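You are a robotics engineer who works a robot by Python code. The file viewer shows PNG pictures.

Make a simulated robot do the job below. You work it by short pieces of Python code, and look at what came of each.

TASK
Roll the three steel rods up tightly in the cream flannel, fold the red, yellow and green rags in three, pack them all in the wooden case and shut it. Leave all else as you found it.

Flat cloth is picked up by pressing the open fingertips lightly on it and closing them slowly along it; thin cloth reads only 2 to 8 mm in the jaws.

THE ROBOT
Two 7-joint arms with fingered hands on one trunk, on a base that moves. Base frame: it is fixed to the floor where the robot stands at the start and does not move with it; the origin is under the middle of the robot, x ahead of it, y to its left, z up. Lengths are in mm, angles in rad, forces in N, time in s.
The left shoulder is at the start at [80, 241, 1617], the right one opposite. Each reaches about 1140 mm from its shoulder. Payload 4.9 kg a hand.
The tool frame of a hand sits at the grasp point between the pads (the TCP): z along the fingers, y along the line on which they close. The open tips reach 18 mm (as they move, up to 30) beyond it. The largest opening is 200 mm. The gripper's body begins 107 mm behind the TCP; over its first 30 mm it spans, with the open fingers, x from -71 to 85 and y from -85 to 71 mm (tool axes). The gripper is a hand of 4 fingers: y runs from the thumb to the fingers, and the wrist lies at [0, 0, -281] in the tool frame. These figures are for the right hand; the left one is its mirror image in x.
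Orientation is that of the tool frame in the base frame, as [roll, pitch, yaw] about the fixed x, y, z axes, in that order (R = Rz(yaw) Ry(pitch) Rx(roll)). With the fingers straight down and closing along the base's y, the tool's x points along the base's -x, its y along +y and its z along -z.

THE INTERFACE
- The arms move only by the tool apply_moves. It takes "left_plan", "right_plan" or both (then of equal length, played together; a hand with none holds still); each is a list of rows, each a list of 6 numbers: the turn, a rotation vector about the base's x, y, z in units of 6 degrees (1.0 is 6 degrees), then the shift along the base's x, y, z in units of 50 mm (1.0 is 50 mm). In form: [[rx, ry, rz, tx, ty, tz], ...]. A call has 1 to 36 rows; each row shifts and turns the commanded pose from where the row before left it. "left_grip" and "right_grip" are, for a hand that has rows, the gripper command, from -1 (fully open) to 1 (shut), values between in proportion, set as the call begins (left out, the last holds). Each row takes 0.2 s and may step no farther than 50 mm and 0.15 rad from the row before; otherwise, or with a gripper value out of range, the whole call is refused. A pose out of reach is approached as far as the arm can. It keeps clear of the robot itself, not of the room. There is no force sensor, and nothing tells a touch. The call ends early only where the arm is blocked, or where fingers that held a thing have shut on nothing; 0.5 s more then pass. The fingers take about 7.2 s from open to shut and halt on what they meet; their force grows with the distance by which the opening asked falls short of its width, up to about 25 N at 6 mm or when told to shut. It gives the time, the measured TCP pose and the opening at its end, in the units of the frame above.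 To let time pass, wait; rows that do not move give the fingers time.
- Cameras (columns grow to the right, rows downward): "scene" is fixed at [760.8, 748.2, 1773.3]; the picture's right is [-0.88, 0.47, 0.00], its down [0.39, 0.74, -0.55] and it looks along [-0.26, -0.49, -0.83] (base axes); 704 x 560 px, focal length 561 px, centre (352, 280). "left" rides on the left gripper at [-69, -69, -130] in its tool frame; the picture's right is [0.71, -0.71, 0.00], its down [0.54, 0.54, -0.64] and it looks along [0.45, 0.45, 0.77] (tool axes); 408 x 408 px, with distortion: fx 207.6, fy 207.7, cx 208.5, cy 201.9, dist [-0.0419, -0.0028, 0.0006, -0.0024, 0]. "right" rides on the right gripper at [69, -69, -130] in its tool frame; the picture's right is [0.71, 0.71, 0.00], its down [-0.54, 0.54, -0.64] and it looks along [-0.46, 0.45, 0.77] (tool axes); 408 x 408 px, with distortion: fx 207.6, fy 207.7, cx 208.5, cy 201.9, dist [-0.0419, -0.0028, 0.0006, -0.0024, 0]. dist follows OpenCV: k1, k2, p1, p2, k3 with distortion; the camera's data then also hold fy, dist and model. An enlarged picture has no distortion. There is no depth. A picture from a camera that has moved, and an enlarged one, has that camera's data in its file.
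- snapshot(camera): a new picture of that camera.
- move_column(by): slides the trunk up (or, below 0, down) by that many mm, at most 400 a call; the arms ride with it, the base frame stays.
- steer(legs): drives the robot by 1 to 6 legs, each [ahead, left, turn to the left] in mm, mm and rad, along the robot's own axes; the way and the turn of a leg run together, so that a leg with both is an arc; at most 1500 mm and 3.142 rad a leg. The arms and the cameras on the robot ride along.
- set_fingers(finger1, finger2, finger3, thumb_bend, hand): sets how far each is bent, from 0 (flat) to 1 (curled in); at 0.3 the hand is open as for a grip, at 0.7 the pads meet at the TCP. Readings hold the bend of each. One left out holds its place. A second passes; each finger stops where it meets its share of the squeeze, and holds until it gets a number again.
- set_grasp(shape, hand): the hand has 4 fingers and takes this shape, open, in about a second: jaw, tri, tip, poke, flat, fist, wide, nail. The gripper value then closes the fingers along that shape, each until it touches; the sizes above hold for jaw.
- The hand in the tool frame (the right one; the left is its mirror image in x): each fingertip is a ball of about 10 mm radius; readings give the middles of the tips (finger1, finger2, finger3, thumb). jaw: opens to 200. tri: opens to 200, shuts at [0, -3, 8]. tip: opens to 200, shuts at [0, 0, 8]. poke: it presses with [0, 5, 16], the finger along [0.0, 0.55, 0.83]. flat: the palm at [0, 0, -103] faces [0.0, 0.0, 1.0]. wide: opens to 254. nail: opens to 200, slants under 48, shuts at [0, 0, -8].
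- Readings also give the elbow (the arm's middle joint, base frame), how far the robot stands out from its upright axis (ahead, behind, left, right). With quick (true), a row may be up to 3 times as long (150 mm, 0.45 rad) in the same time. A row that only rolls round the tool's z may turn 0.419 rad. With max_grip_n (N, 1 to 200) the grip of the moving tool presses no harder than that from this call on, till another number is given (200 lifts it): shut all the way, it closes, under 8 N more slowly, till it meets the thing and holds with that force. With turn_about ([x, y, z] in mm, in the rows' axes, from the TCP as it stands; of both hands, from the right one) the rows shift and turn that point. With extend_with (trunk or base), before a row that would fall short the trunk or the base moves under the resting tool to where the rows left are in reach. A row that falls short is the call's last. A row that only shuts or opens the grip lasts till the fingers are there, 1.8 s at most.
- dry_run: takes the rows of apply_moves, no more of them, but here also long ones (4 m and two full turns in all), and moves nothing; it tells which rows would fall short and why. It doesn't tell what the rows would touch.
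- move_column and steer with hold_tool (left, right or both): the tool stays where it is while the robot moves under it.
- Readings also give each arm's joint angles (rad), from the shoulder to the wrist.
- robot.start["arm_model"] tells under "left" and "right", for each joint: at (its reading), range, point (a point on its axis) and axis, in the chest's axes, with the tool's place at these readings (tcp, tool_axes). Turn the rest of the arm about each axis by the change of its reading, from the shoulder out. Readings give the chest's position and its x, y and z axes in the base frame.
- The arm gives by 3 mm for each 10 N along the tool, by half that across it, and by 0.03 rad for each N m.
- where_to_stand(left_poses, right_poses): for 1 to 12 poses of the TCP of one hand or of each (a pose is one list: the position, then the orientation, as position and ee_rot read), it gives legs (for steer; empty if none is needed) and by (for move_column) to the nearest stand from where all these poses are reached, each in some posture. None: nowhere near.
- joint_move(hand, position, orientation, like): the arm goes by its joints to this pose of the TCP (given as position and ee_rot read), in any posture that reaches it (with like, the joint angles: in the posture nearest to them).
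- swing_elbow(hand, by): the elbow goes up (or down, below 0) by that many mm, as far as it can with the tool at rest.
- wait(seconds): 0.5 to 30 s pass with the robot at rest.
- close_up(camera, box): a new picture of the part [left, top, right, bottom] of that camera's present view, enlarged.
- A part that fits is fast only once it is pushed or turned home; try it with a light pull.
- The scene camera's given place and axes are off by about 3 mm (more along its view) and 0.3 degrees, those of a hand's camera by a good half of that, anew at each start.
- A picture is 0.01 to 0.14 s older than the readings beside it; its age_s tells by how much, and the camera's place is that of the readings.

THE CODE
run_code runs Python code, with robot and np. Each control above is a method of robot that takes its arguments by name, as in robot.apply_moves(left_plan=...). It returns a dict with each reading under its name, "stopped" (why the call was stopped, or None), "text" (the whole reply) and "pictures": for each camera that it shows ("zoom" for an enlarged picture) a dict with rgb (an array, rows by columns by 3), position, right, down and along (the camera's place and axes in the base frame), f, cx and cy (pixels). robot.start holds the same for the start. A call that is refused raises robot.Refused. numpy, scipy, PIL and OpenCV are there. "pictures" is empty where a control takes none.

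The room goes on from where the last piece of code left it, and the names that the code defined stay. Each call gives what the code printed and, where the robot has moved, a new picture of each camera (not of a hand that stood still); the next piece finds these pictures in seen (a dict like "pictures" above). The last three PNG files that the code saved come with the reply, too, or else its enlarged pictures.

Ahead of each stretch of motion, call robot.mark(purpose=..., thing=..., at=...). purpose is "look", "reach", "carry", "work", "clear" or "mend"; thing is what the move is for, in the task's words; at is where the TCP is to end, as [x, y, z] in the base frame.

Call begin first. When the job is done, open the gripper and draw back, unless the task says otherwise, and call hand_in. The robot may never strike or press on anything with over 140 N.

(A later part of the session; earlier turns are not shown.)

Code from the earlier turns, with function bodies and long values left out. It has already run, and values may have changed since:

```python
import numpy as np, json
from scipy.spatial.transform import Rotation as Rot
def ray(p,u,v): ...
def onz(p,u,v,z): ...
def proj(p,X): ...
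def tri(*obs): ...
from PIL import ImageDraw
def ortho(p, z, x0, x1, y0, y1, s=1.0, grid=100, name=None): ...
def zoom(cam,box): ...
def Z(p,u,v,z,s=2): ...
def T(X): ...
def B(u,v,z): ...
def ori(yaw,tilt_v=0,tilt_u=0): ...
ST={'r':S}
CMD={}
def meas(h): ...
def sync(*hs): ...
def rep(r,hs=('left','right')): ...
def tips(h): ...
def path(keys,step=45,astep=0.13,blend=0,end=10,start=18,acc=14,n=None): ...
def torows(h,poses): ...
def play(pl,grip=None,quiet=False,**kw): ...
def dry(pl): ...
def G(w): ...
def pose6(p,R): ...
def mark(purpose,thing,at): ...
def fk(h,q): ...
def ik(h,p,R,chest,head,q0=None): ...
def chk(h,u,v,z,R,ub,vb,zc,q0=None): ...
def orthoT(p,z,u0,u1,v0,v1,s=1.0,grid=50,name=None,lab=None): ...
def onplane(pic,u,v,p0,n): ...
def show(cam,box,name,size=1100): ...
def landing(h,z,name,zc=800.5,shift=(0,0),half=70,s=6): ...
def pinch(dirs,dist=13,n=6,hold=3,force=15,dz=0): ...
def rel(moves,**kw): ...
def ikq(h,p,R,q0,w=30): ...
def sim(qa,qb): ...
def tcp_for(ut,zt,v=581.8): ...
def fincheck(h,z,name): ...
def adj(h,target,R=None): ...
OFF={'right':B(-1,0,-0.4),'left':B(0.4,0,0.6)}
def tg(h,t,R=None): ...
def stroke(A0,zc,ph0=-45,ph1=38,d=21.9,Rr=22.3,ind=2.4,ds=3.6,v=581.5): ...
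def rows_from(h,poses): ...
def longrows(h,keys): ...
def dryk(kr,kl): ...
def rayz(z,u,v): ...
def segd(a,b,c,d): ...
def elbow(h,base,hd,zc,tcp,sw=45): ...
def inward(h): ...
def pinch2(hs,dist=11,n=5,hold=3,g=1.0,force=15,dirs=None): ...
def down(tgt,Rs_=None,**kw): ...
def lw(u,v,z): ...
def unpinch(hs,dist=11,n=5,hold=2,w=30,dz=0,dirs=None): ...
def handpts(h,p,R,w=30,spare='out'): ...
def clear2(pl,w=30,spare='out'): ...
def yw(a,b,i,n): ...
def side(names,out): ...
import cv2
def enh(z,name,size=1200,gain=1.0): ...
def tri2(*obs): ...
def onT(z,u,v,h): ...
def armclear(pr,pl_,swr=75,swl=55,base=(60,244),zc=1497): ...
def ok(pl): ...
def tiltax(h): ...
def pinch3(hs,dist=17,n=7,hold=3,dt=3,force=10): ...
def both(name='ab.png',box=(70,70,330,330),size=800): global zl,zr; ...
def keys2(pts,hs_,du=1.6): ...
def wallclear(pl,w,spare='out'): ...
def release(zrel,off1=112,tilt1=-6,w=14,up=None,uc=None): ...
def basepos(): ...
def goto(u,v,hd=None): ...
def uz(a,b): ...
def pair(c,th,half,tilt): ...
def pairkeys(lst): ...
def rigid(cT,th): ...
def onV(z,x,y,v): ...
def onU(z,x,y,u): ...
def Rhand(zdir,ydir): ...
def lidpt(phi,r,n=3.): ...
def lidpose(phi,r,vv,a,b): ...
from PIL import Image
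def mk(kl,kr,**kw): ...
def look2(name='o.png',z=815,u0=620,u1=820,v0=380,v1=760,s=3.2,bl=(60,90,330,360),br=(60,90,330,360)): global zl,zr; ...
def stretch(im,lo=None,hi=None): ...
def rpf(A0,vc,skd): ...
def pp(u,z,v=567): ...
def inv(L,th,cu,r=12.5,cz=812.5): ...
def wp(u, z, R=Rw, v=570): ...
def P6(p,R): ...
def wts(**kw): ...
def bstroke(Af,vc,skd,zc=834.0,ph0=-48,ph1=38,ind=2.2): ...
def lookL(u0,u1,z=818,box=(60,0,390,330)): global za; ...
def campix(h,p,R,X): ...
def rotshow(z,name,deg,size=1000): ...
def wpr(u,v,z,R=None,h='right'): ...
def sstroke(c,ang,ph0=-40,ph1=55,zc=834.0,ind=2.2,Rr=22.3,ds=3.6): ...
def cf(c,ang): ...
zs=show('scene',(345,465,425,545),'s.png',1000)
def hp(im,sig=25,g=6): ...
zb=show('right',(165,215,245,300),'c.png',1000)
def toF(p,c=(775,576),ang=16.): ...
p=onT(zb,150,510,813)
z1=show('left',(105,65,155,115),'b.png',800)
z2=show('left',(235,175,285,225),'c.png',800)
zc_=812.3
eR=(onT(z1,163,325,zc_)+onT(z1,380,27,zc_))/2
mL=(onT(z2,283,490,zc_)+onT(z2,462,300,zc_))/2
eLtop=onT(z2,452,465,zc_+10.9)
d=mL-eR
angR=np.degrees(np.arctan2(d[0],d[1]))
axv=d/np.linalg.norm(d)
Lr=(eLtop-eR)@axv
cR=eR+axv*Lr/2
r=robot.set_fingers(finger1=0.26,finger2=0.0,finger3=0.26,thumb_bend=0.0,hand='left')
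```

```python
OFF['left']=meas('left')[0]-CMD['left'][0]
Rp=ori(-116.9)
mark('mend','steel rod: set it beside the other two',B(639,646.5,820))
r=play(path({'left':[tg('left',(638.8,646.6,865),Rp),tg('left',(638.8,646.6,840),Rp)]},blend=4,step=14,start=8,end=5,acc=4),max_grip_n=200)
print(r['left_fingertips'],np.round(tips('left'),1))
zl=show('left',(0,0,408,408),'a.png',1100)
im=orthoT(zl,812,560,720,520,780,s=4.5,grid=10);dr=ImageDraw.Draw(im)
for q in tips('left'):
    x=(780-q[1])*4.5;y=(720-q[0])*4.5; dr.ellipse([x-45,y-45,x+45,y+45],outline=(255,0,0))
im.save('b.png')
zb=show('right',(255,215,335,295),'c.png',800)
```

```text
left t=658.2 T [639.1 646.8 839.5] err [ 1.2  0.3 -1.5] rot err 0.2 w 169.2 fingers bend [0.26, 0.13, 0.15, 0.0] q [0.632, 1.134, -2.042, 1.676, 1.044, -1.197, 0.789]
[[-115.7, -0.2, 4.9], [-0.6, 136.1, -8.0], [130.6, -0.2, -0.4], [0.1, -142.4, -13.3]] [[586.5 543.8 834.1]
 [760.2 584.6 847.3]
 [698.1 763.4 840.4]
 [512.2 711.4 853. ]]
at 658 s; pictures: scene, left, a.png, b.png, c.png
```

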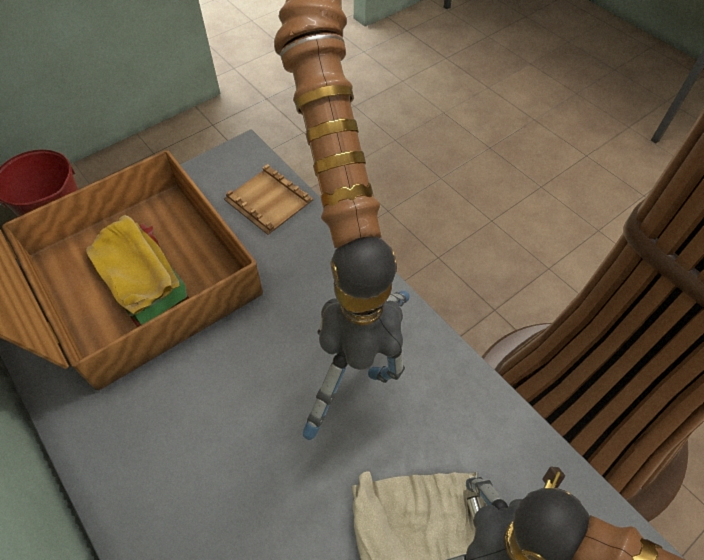

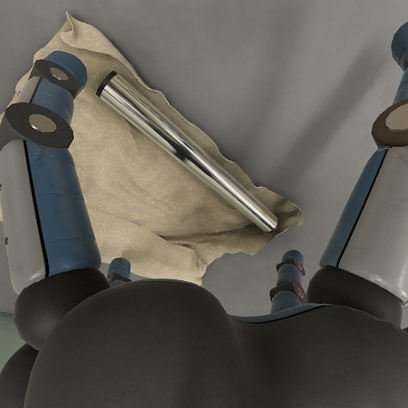

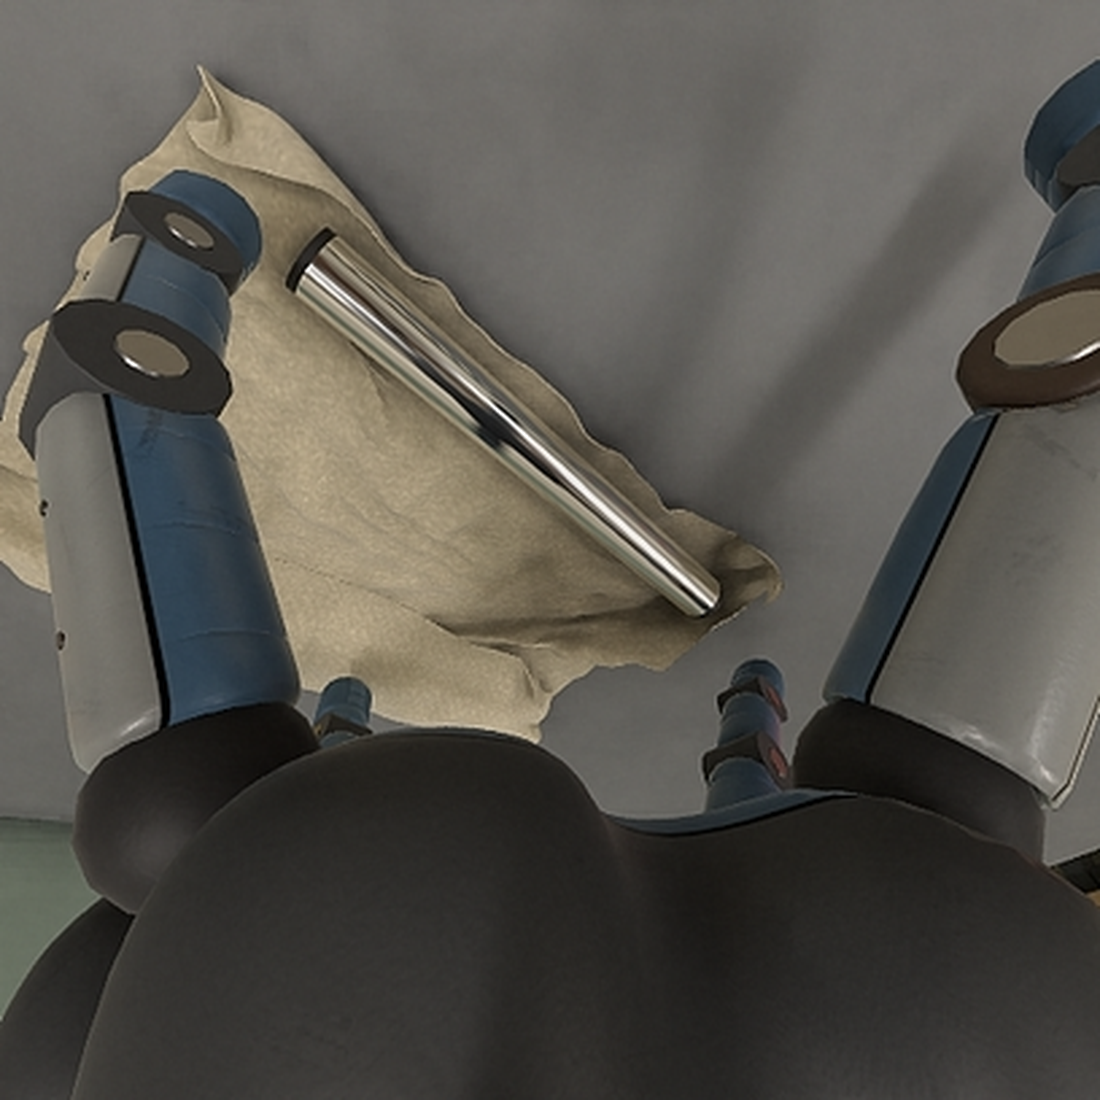

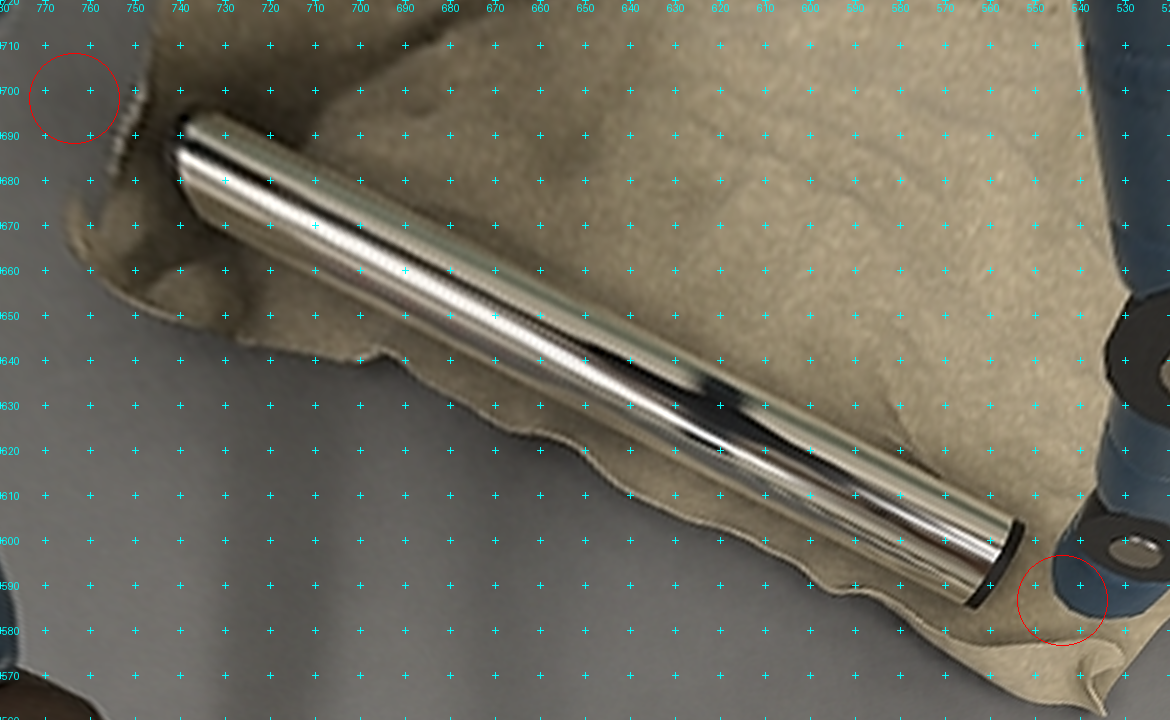

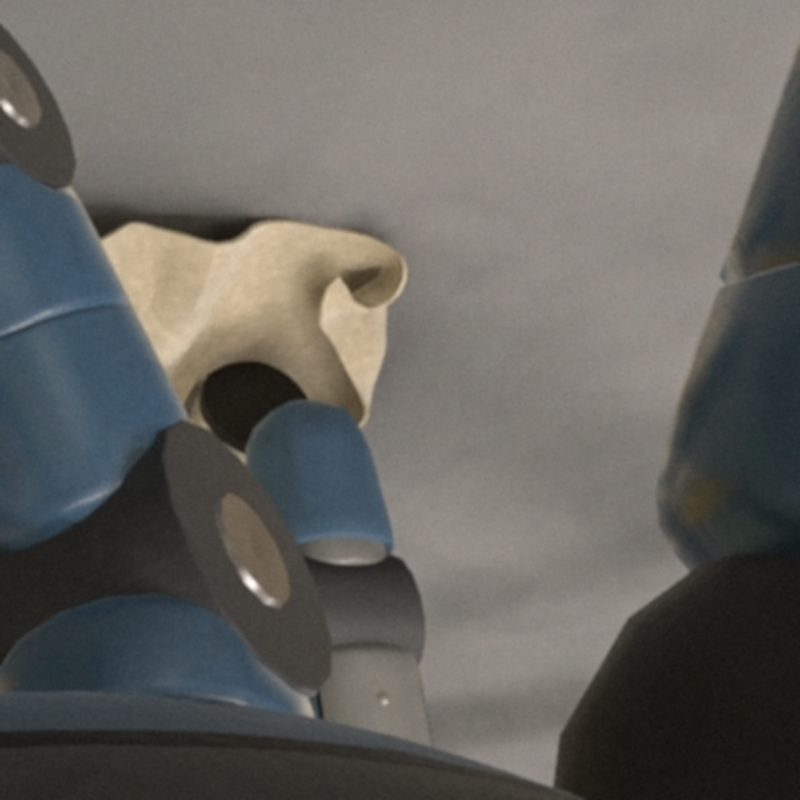

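```python
r=robot.set_fingers(finger2=0.0,finger3=0.27,hand='left'); ST['r']=r; rep(r,['left']); print(r['left_fingertips'])
print(r['text'][:1500])
```

```text
left t=659.1 T [638.9 646.8 839.6] err [ 1.   0.2 -1.4] rot err 0.2 w 169.2 fingers bend [0.26, 0.1, 0.15, 0.0] q [0.632, 1.134, -2.042, 1.676, 1.044, -1.197, 0.789]
[[-115.7, -0.2, 4.9], [0.1, 139.2, -9.4], [130.6, -0.2, -0.4], [0.1, -142.4, -13.3]]
t: 659.1
left_position: [517.9, 747.2, 839.6]
left_ee_rot: [-3.14, -0.004, 1.274]
left_grip_width: 169.2
left_shape: fingers
left_bend: [0.26, 0.1, 0.15, 0.0]
left_fingertips: [[-115.7, -0.2, 4.9], [0.1, 139.2, -9.4], [130.6, -0.2, -0.4], [0.1, -142.4, -13.3]]
left_joint angles: [0.632, 1.134, -2.042, 1.676, 1.044, -1.197, 0.789]
left_elbow: [304.0, 1062.0, 1293.0]
right_position: [560.6, 392.5, 911.8]
right_ee_rot: [-3.14, 0.0, -2.621]
right_grip_width: 34.0
right_shape: tip
right_bend: [0.0, 0.63, 0.0, 0.63]
right_fingertips: [[143.5, 0.1, -11.5], [0.4, 26.5, 8.6], [-146.1, 0.2, -12.8], [-1.1, -25.2, 8.0]]
right_joint angles: [0.836, 1.504, -2.255, 1.908, 1.227, -0.96, -0.717]
right_elbow: [450.0, 77.0, 1443.0]
trunk travel left (down, up): [-517.0, 323.0]
robot x, y, heading: [-38.6, 550.8, 0.166]
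stands out: [720.0, 300.0, 530.0, 640.0]
chest position: [-30.6, 551.7, 1498.7]
chest axes: [[0.9859, 0.1672, -0.0046], [-0.1672, 0.9859, 0.0006], [0.0047, 0.0002, 1.0]]
at 659 s; pictures: scene
```

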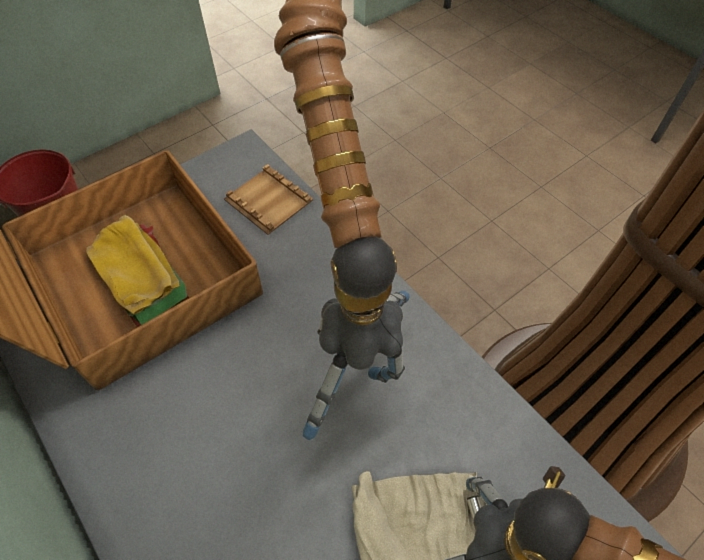

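```python
r=robot.set_fingers(finger3=0.27,hand='left'); ST['r']=r; rep(r,['left']); print(r['left_fingertips'])
```

```text
left t=660.0 T [638.9 646.8 839.6] err [ 1.   0.2 -1.4] rot err 0.2 w 169.2 fingers bend [0.26, 0.1, 0.15, 0.0] q [0.632, 1.134, -2.042, 1.676, 1.044, -1.197, 0.789]
[[-115.7, -0.2, 4.9], [0.1, 139.2, -9.4], [130.6, -0.2, -0.4], [0.1, -142.4, -13.3]]
at 660 s; pictures: scene
```

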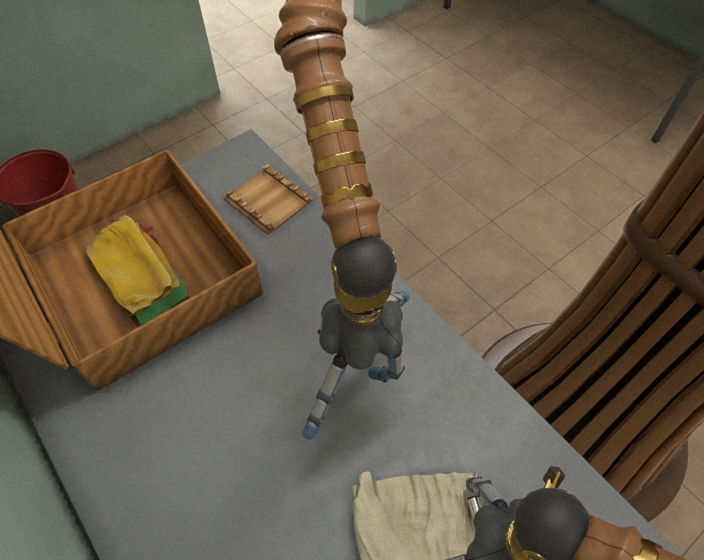

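```python
def fc(h,box,name,extra=()):
    z=show(h,box,name,900); p,R=meas(h); im=Image.open(name); dr=ImageDraw.Draw(im); k=z['k']
    for t,col in [(t,(255,0,0)) for t in ST['r'][h+'_fingertips']]+[(t,(0,255,0)) for t in extra]:
        w=p+R.apply(t); c=proj(z,w)[0]*k; rr=z['f']*k*10/((w-z['position'])@z['along']); dr.ellipse([c[0]-rr,c[1]-rr,c[0]+rr,c[1]+rr],outline=col)
    im.save(name); return z
fc('left',(240,200,330,290),'a.png',[(115,0,5)]); fc('left',(20,40,140,160),'b.png'); fc('left',(90,230,160,300),'c.png')
```

```text
at 660 s; pictures: a.png, b.png, c.png
```

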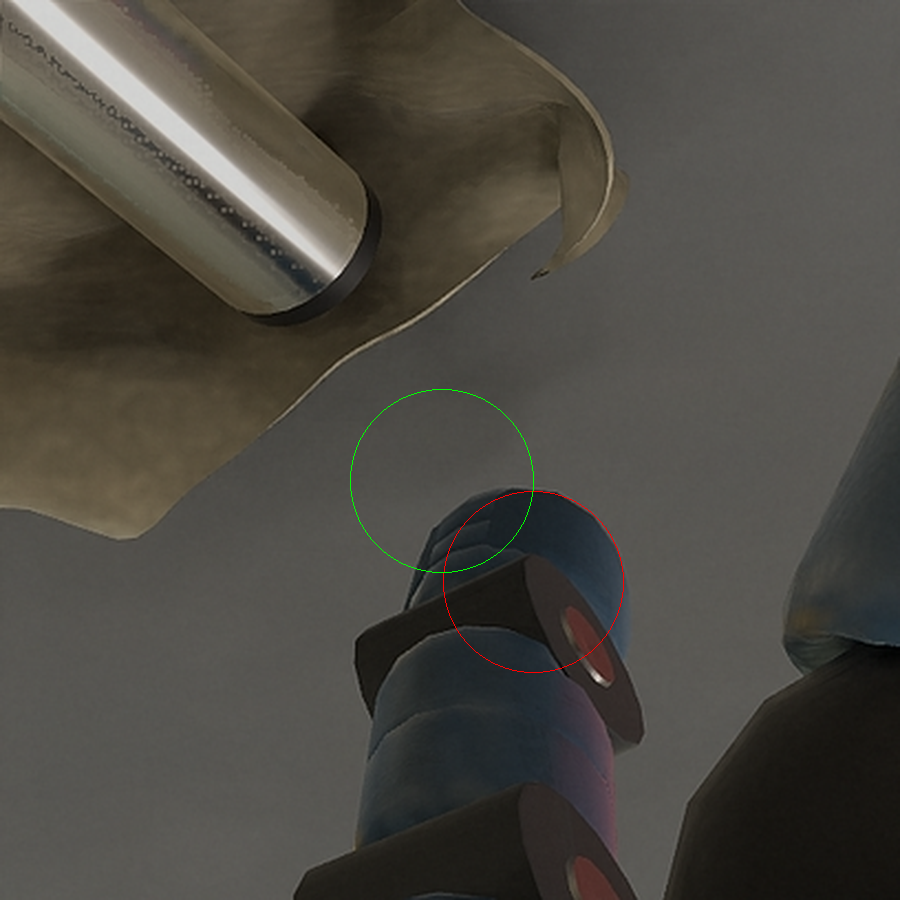

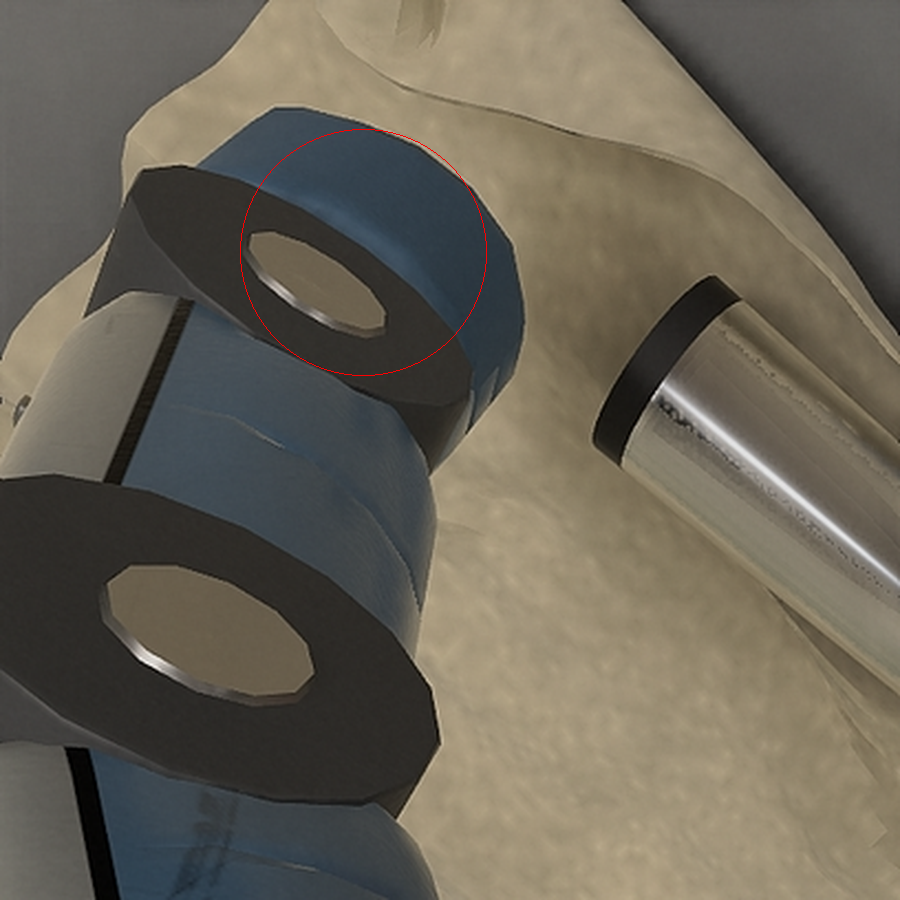

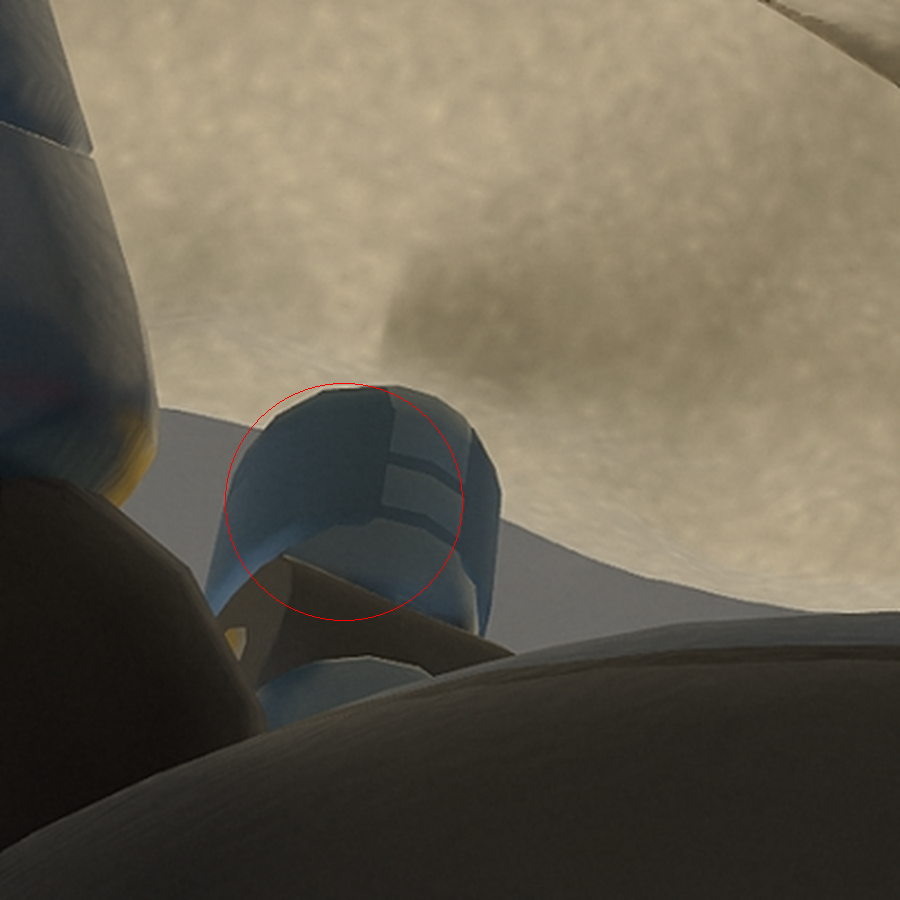

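```python
r=robot.set_fingers(finger3=0.30,hand='left'); ST['r']=r; rep(r,['left']); print(r['left_fingertips'])
fc('left',(240,200,330,290),'a.png',[(115,0,5)]);
```

```text
left t=661.3 T [638.9 646.8 839.6] err [ 1.   0.2 -1.4] rot err 0.2 w 169.0 fingers bend [0.26, 0.1, 0.23, 0.0] q [0.632, 1.134, -2.042, 1.676, 1.044, -1.197, 0.789]
[[-115.7, -0.2, 4.9], [0.1, 139.2, -9.4], [120.3, -0.5, 5.0], [-1.1, -142.3, -12.3]]
at 661 s; pictures: scene, a.png
```

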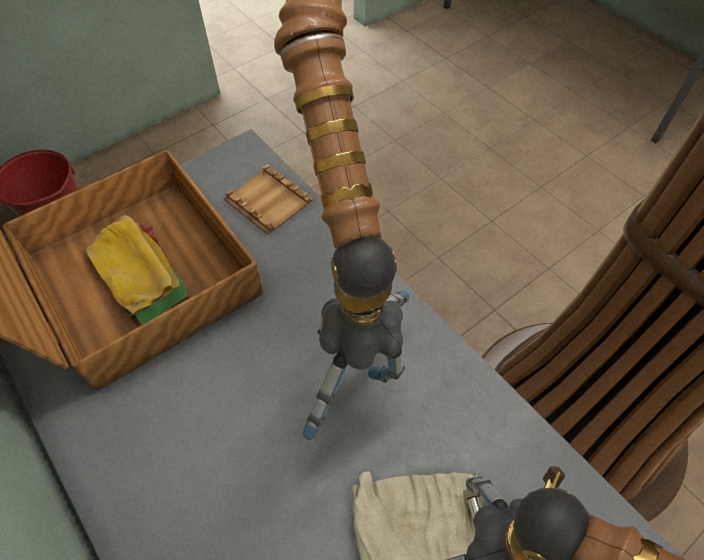

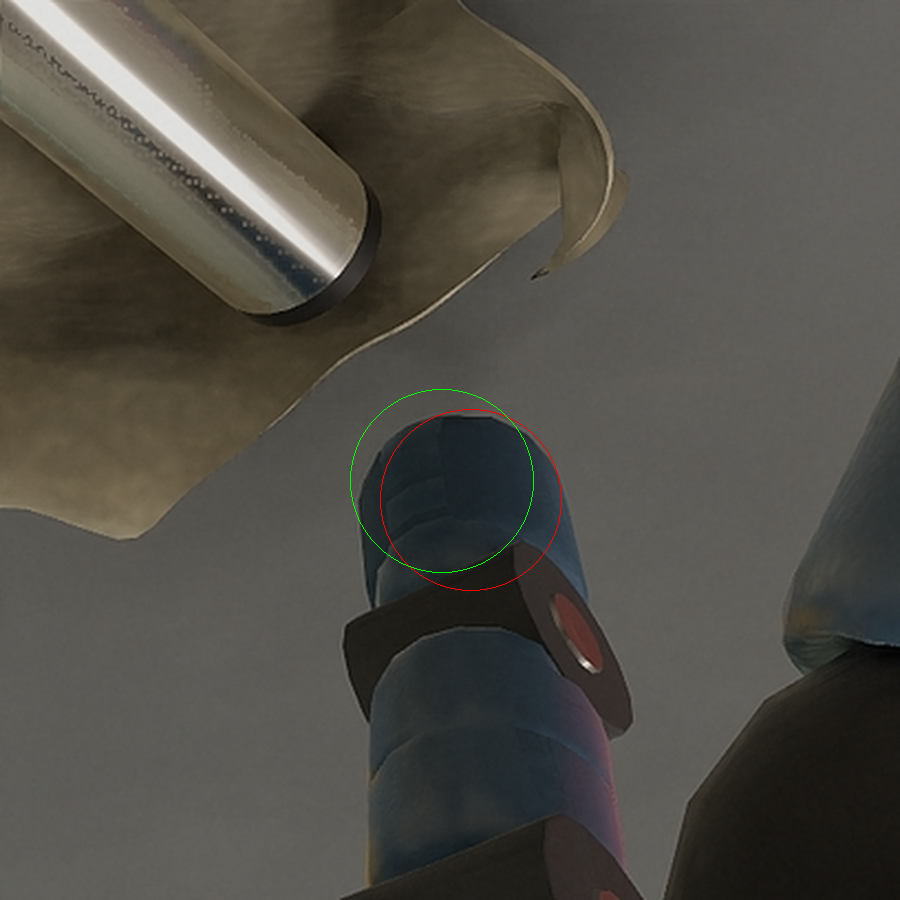

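```python
OFF['left']=meas('left')[0]-CMD['left'][0]
def Rend(ang,tilt=-4.):
    a=B(np.sin(np.radians(ang)),np.cos(np.radians(ang)),0)
    return Rot.from_rotvec(a*np.radians(tilt))*ori(-90-ang)
Rp=Rend(26.9); cp=np.array([638.6,646.4])-3.5*np.array([0.452,0.892])
r=play(path({'left':[tg('left',(cp[0]-0.4,cp[1],832),Rp),tg('left',(cp[0]-0.4,cp[1],820.8),Rp)]},blend=2,step=9,start=6,end=3,acc=3),quiet=True)
print(np.round(tips('left'),1))
r=robot.set_fingers(finger1=0.5,finger3=0.5,hand='left'); ST['r']=r; rep(r,['left']); print(r['left_fingertips']); print(np.round(tips('left'),1))
fc('left',(250,200,340,290),'a.png'); fc('left',(20,40,160,180),'b.png'); zb=show('right',(255,215,335,295),'c.png',800)
```

```text
[[584.3 539.8 815.3]
 [759.7 580.5 839.9]
 [686.7 739.6 813.1]
 [508.7 706.7 823.2]]
left t=663.5 T [636.5 642.8 820.9] err [ 0.9 -0.2 -1.3] rot err 0.2 w 166.0 fingers bend [0.29, 0.1, 0.32, 0.0] q [0.661, 1.101, -2.075, 1.691, 0.937, -1.14, 0.826]
[[-111.8, -0.6, 7.1], [0.1, 139.2, -9.4], [106.2, 0.2, 7.6], [-1.1, -142.3, -12.3]]
[[585.8 543.2 813.3]
 [759.7 580.3 840. ]
 [685.2 737.2 813.8]
 [508.7 706.5 823.3]]
at 664 s; pictures: scene, left, a.png, b.png, c.png
```

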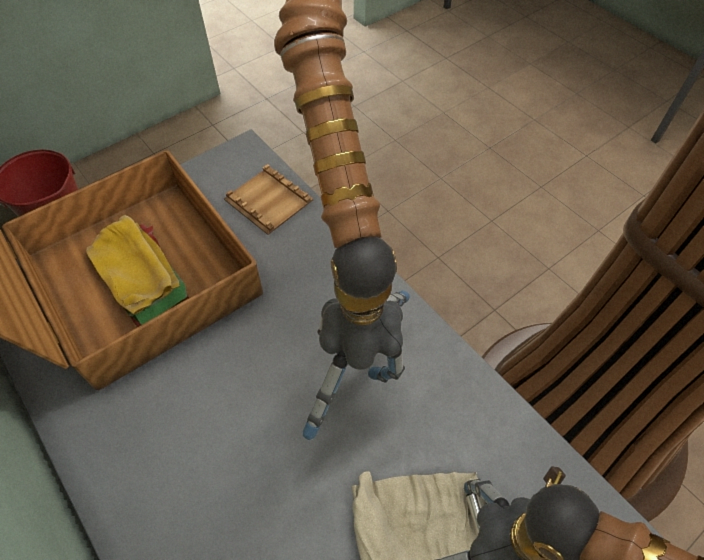

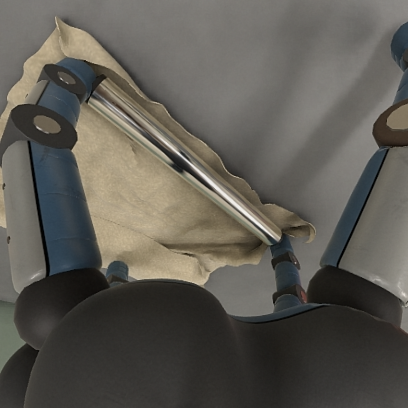

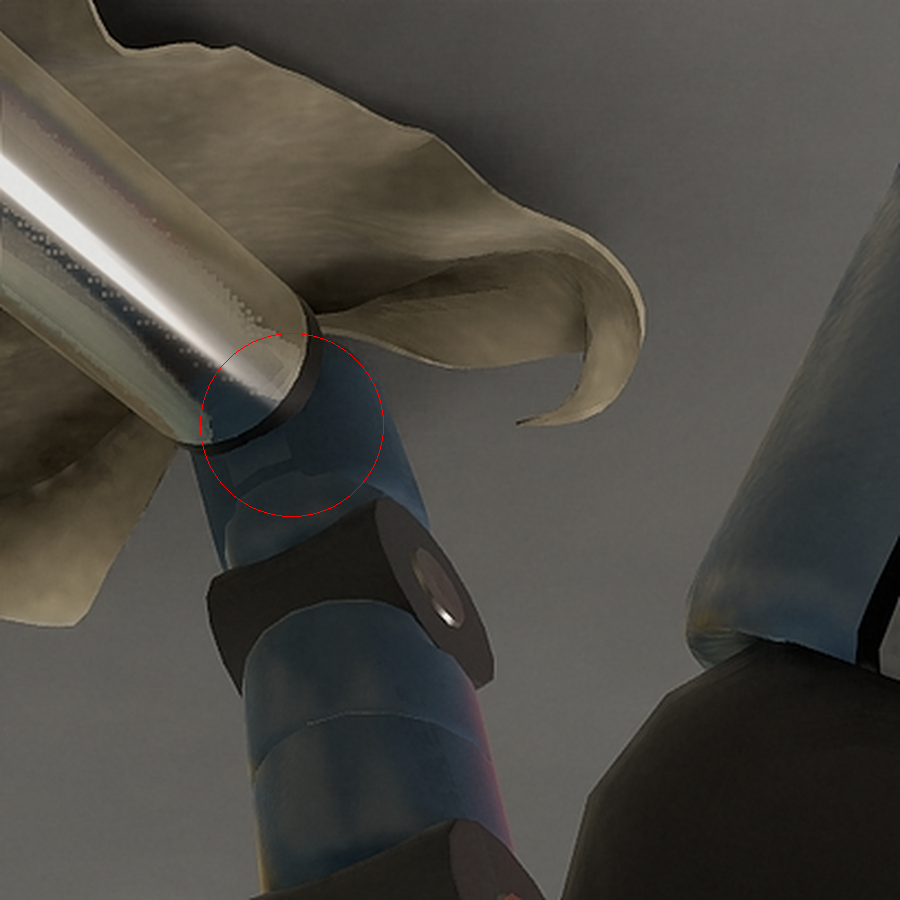

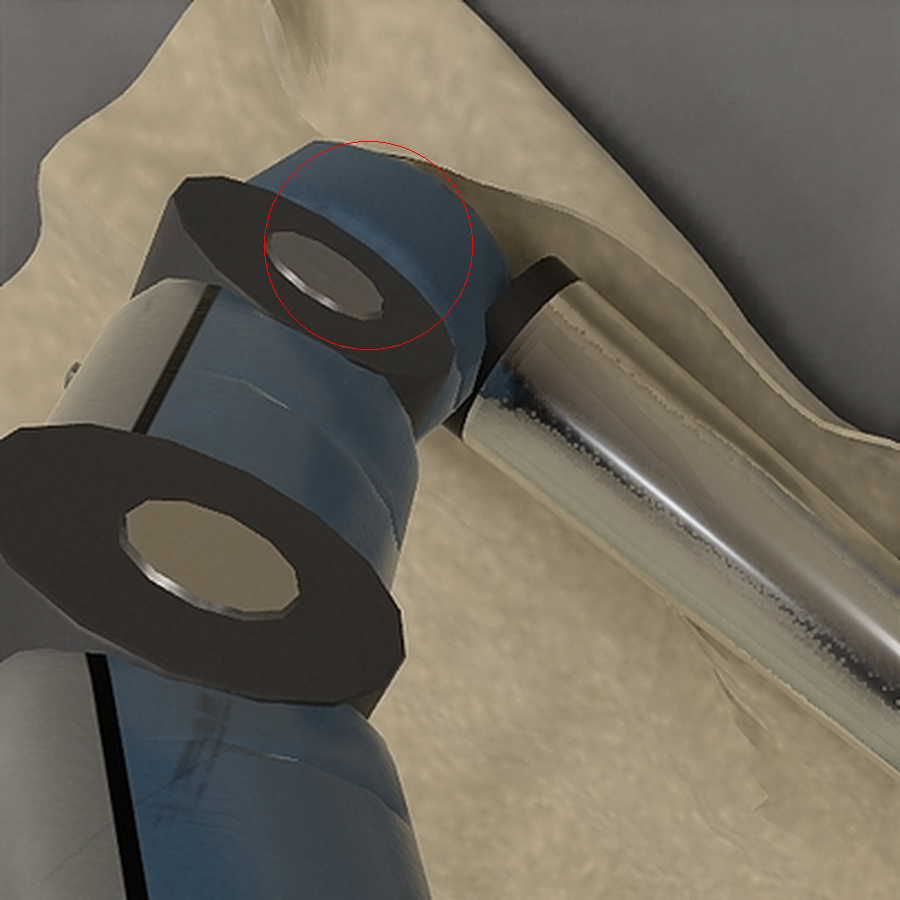

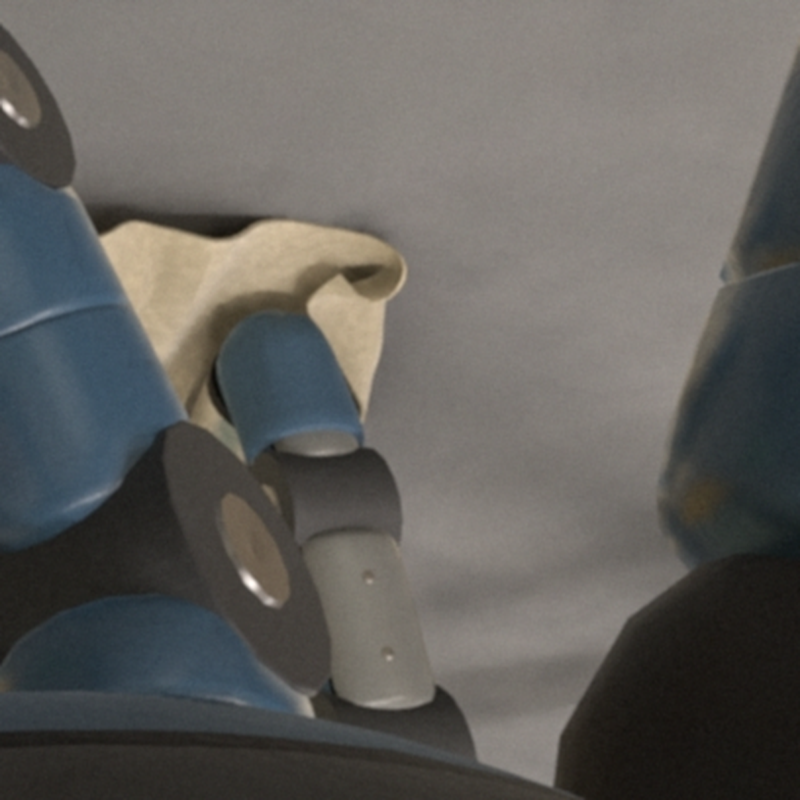

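```python
mark('mend','steel rod: set it beside the other two',B(731,590,821))
r=play(rel({'left':[(0,0,26)]},n=4,start=5,acc=2,end=6,step=8)); print(r['left_fingertips'])
zl=show('left',(0,0,408,408),'a.png',1100); fc('left',(240,190,340,290),'b.png'); zb=show('right',(245,215,335,305),'c.png',800)
```

```text
left t=664.7 T [636.2 643.5 846.9] err [ 0.6  0.4 -1.3] rot err 0.2 w 166.0 fingers bend [0.29, 0.1, 0.32, 0.0] q [0.67, 1.138, -2.061, 1.747, 0.96, -1.169, 0.845]
[[-111.8, -0.6, 7.1], [0.1, 139.2, -9.4], [106.2, 0.2, 7.6], [-1.1, -142.3, -12.3]]
at 665 s; pictures: scene, left, a.png, b.png, c.png
```

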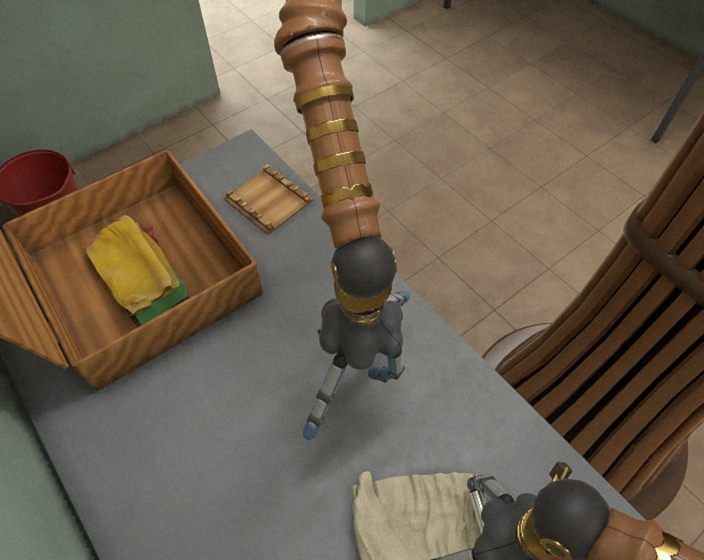

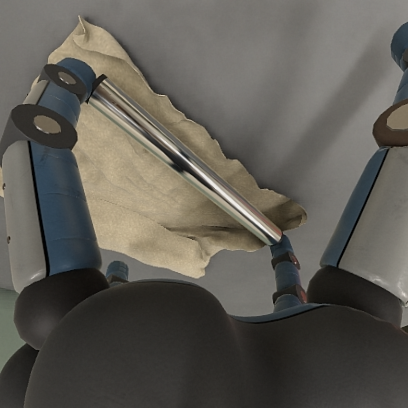

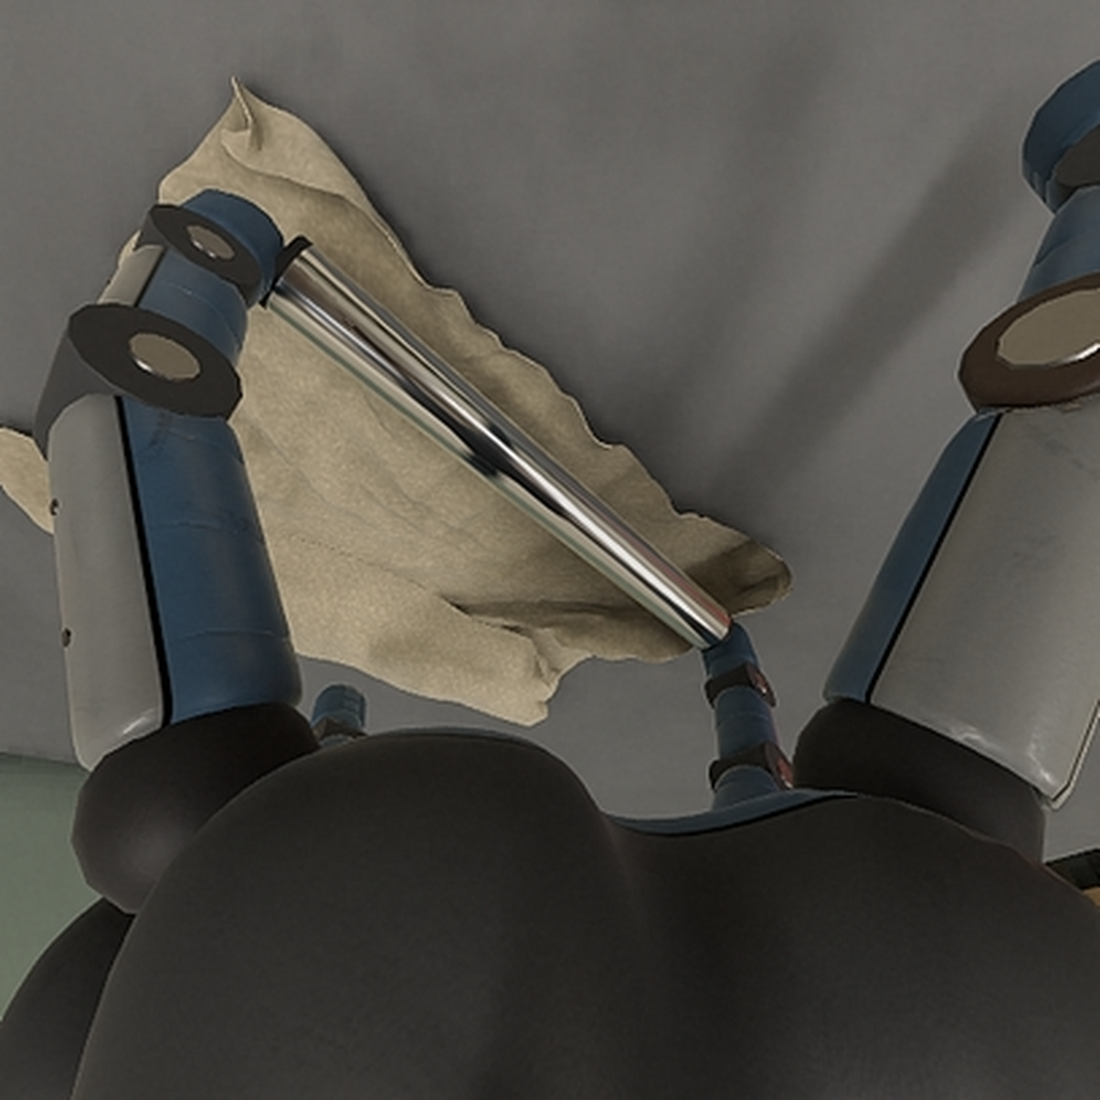

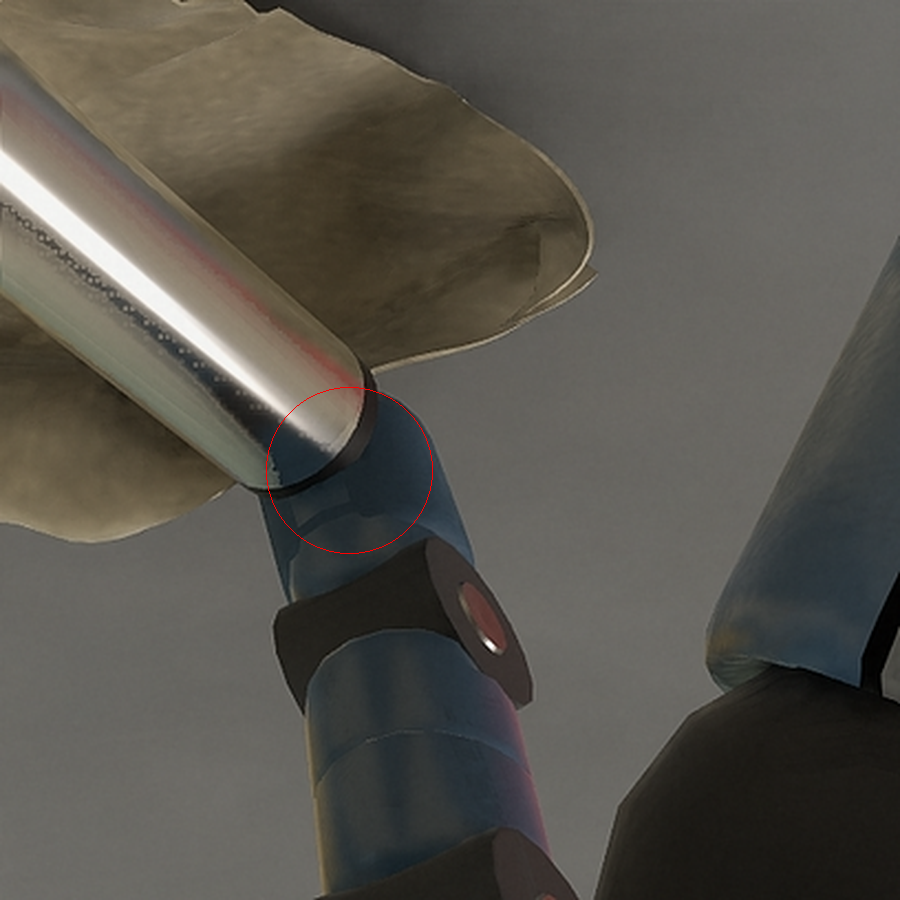

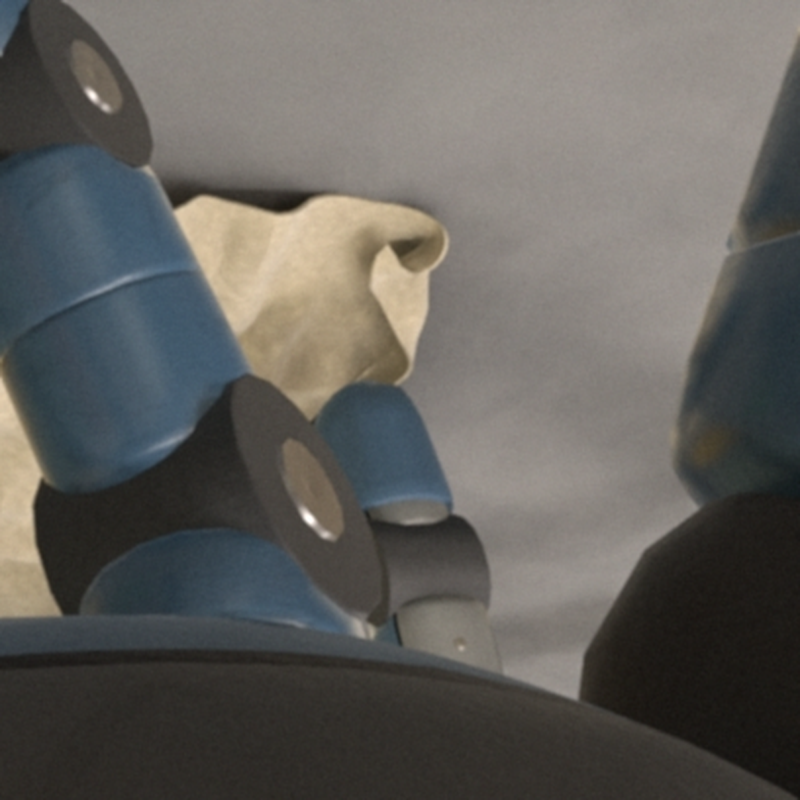

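```python
zl=zoom('left',(170,160,330,320))
im=orthoT(zl,810,630,850,600,790,s=5,grid=10); stretch(im).save('a.png')
```

```text
at 665 s; pictures: a.png
```

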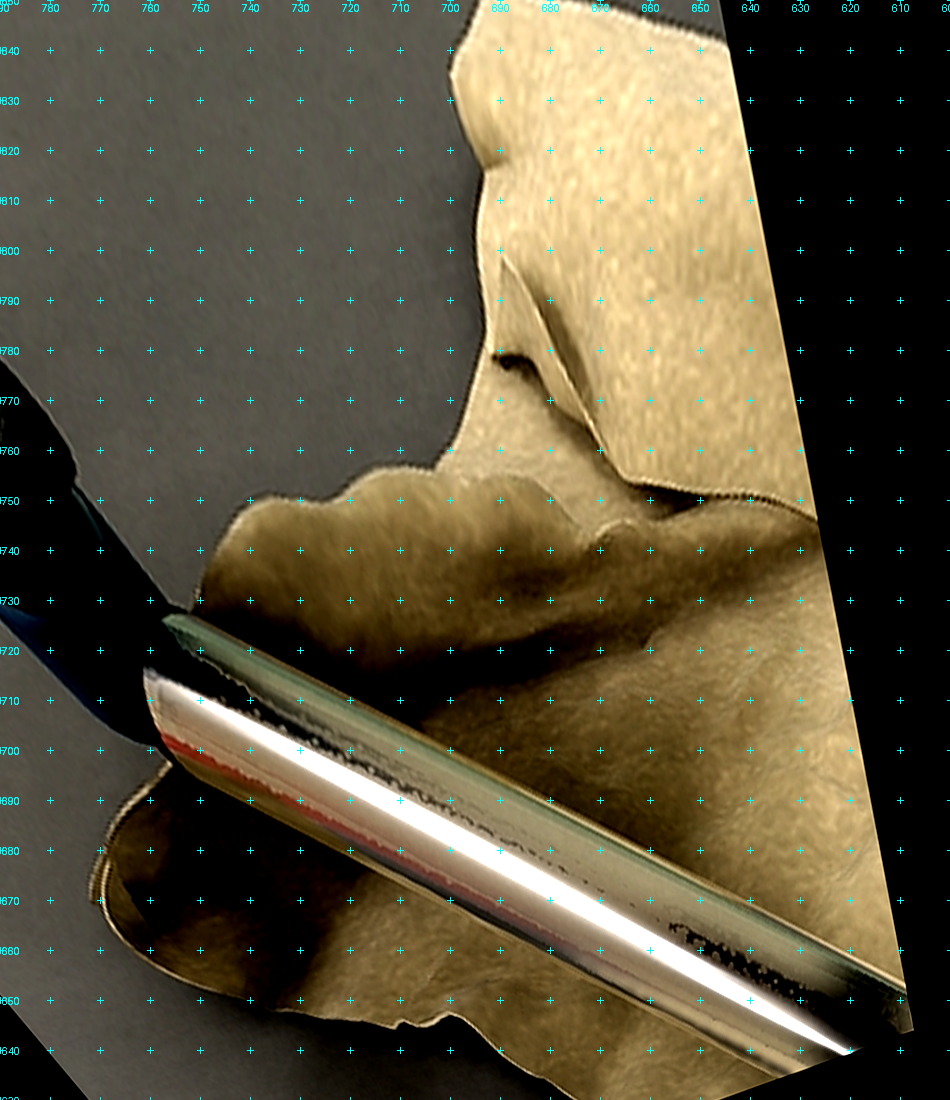

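```python
mark('mend','cream flannel: draw out its pleat',CMD['left'][0]+B(-34,2,0))
r=play(rel({'left':[(-34,2,0)]},n=6,start=5,acc=2,end=4,step=7)); print(r['left_fingertips'])
zl=show('left',(140,130,350,340),'a.png',1000)
im=orthoT(zl,805,600,860,580,790,s=4.2,grid=10); stretch(im).save('b.png')
```

```text
left t=666.3 T [602.1 644.8 846.9] err [ 0.5 -0.3 -1.3] rot err 0.3 w 166.0 fingers bend [0.29, 0.1, 0.32, 0.0] q [0.712, 1.124, -2.098, 1.831, 0.904, -1.194, 0.902]
[[-111.8, -0.6, 7.1], [0.1, 139.2, -9.4], [106.5, 1.0, 8.2], [-1.1, -142.3, -12.3]]
at 667 s; pictures: scene, left, a.png, b.png
```

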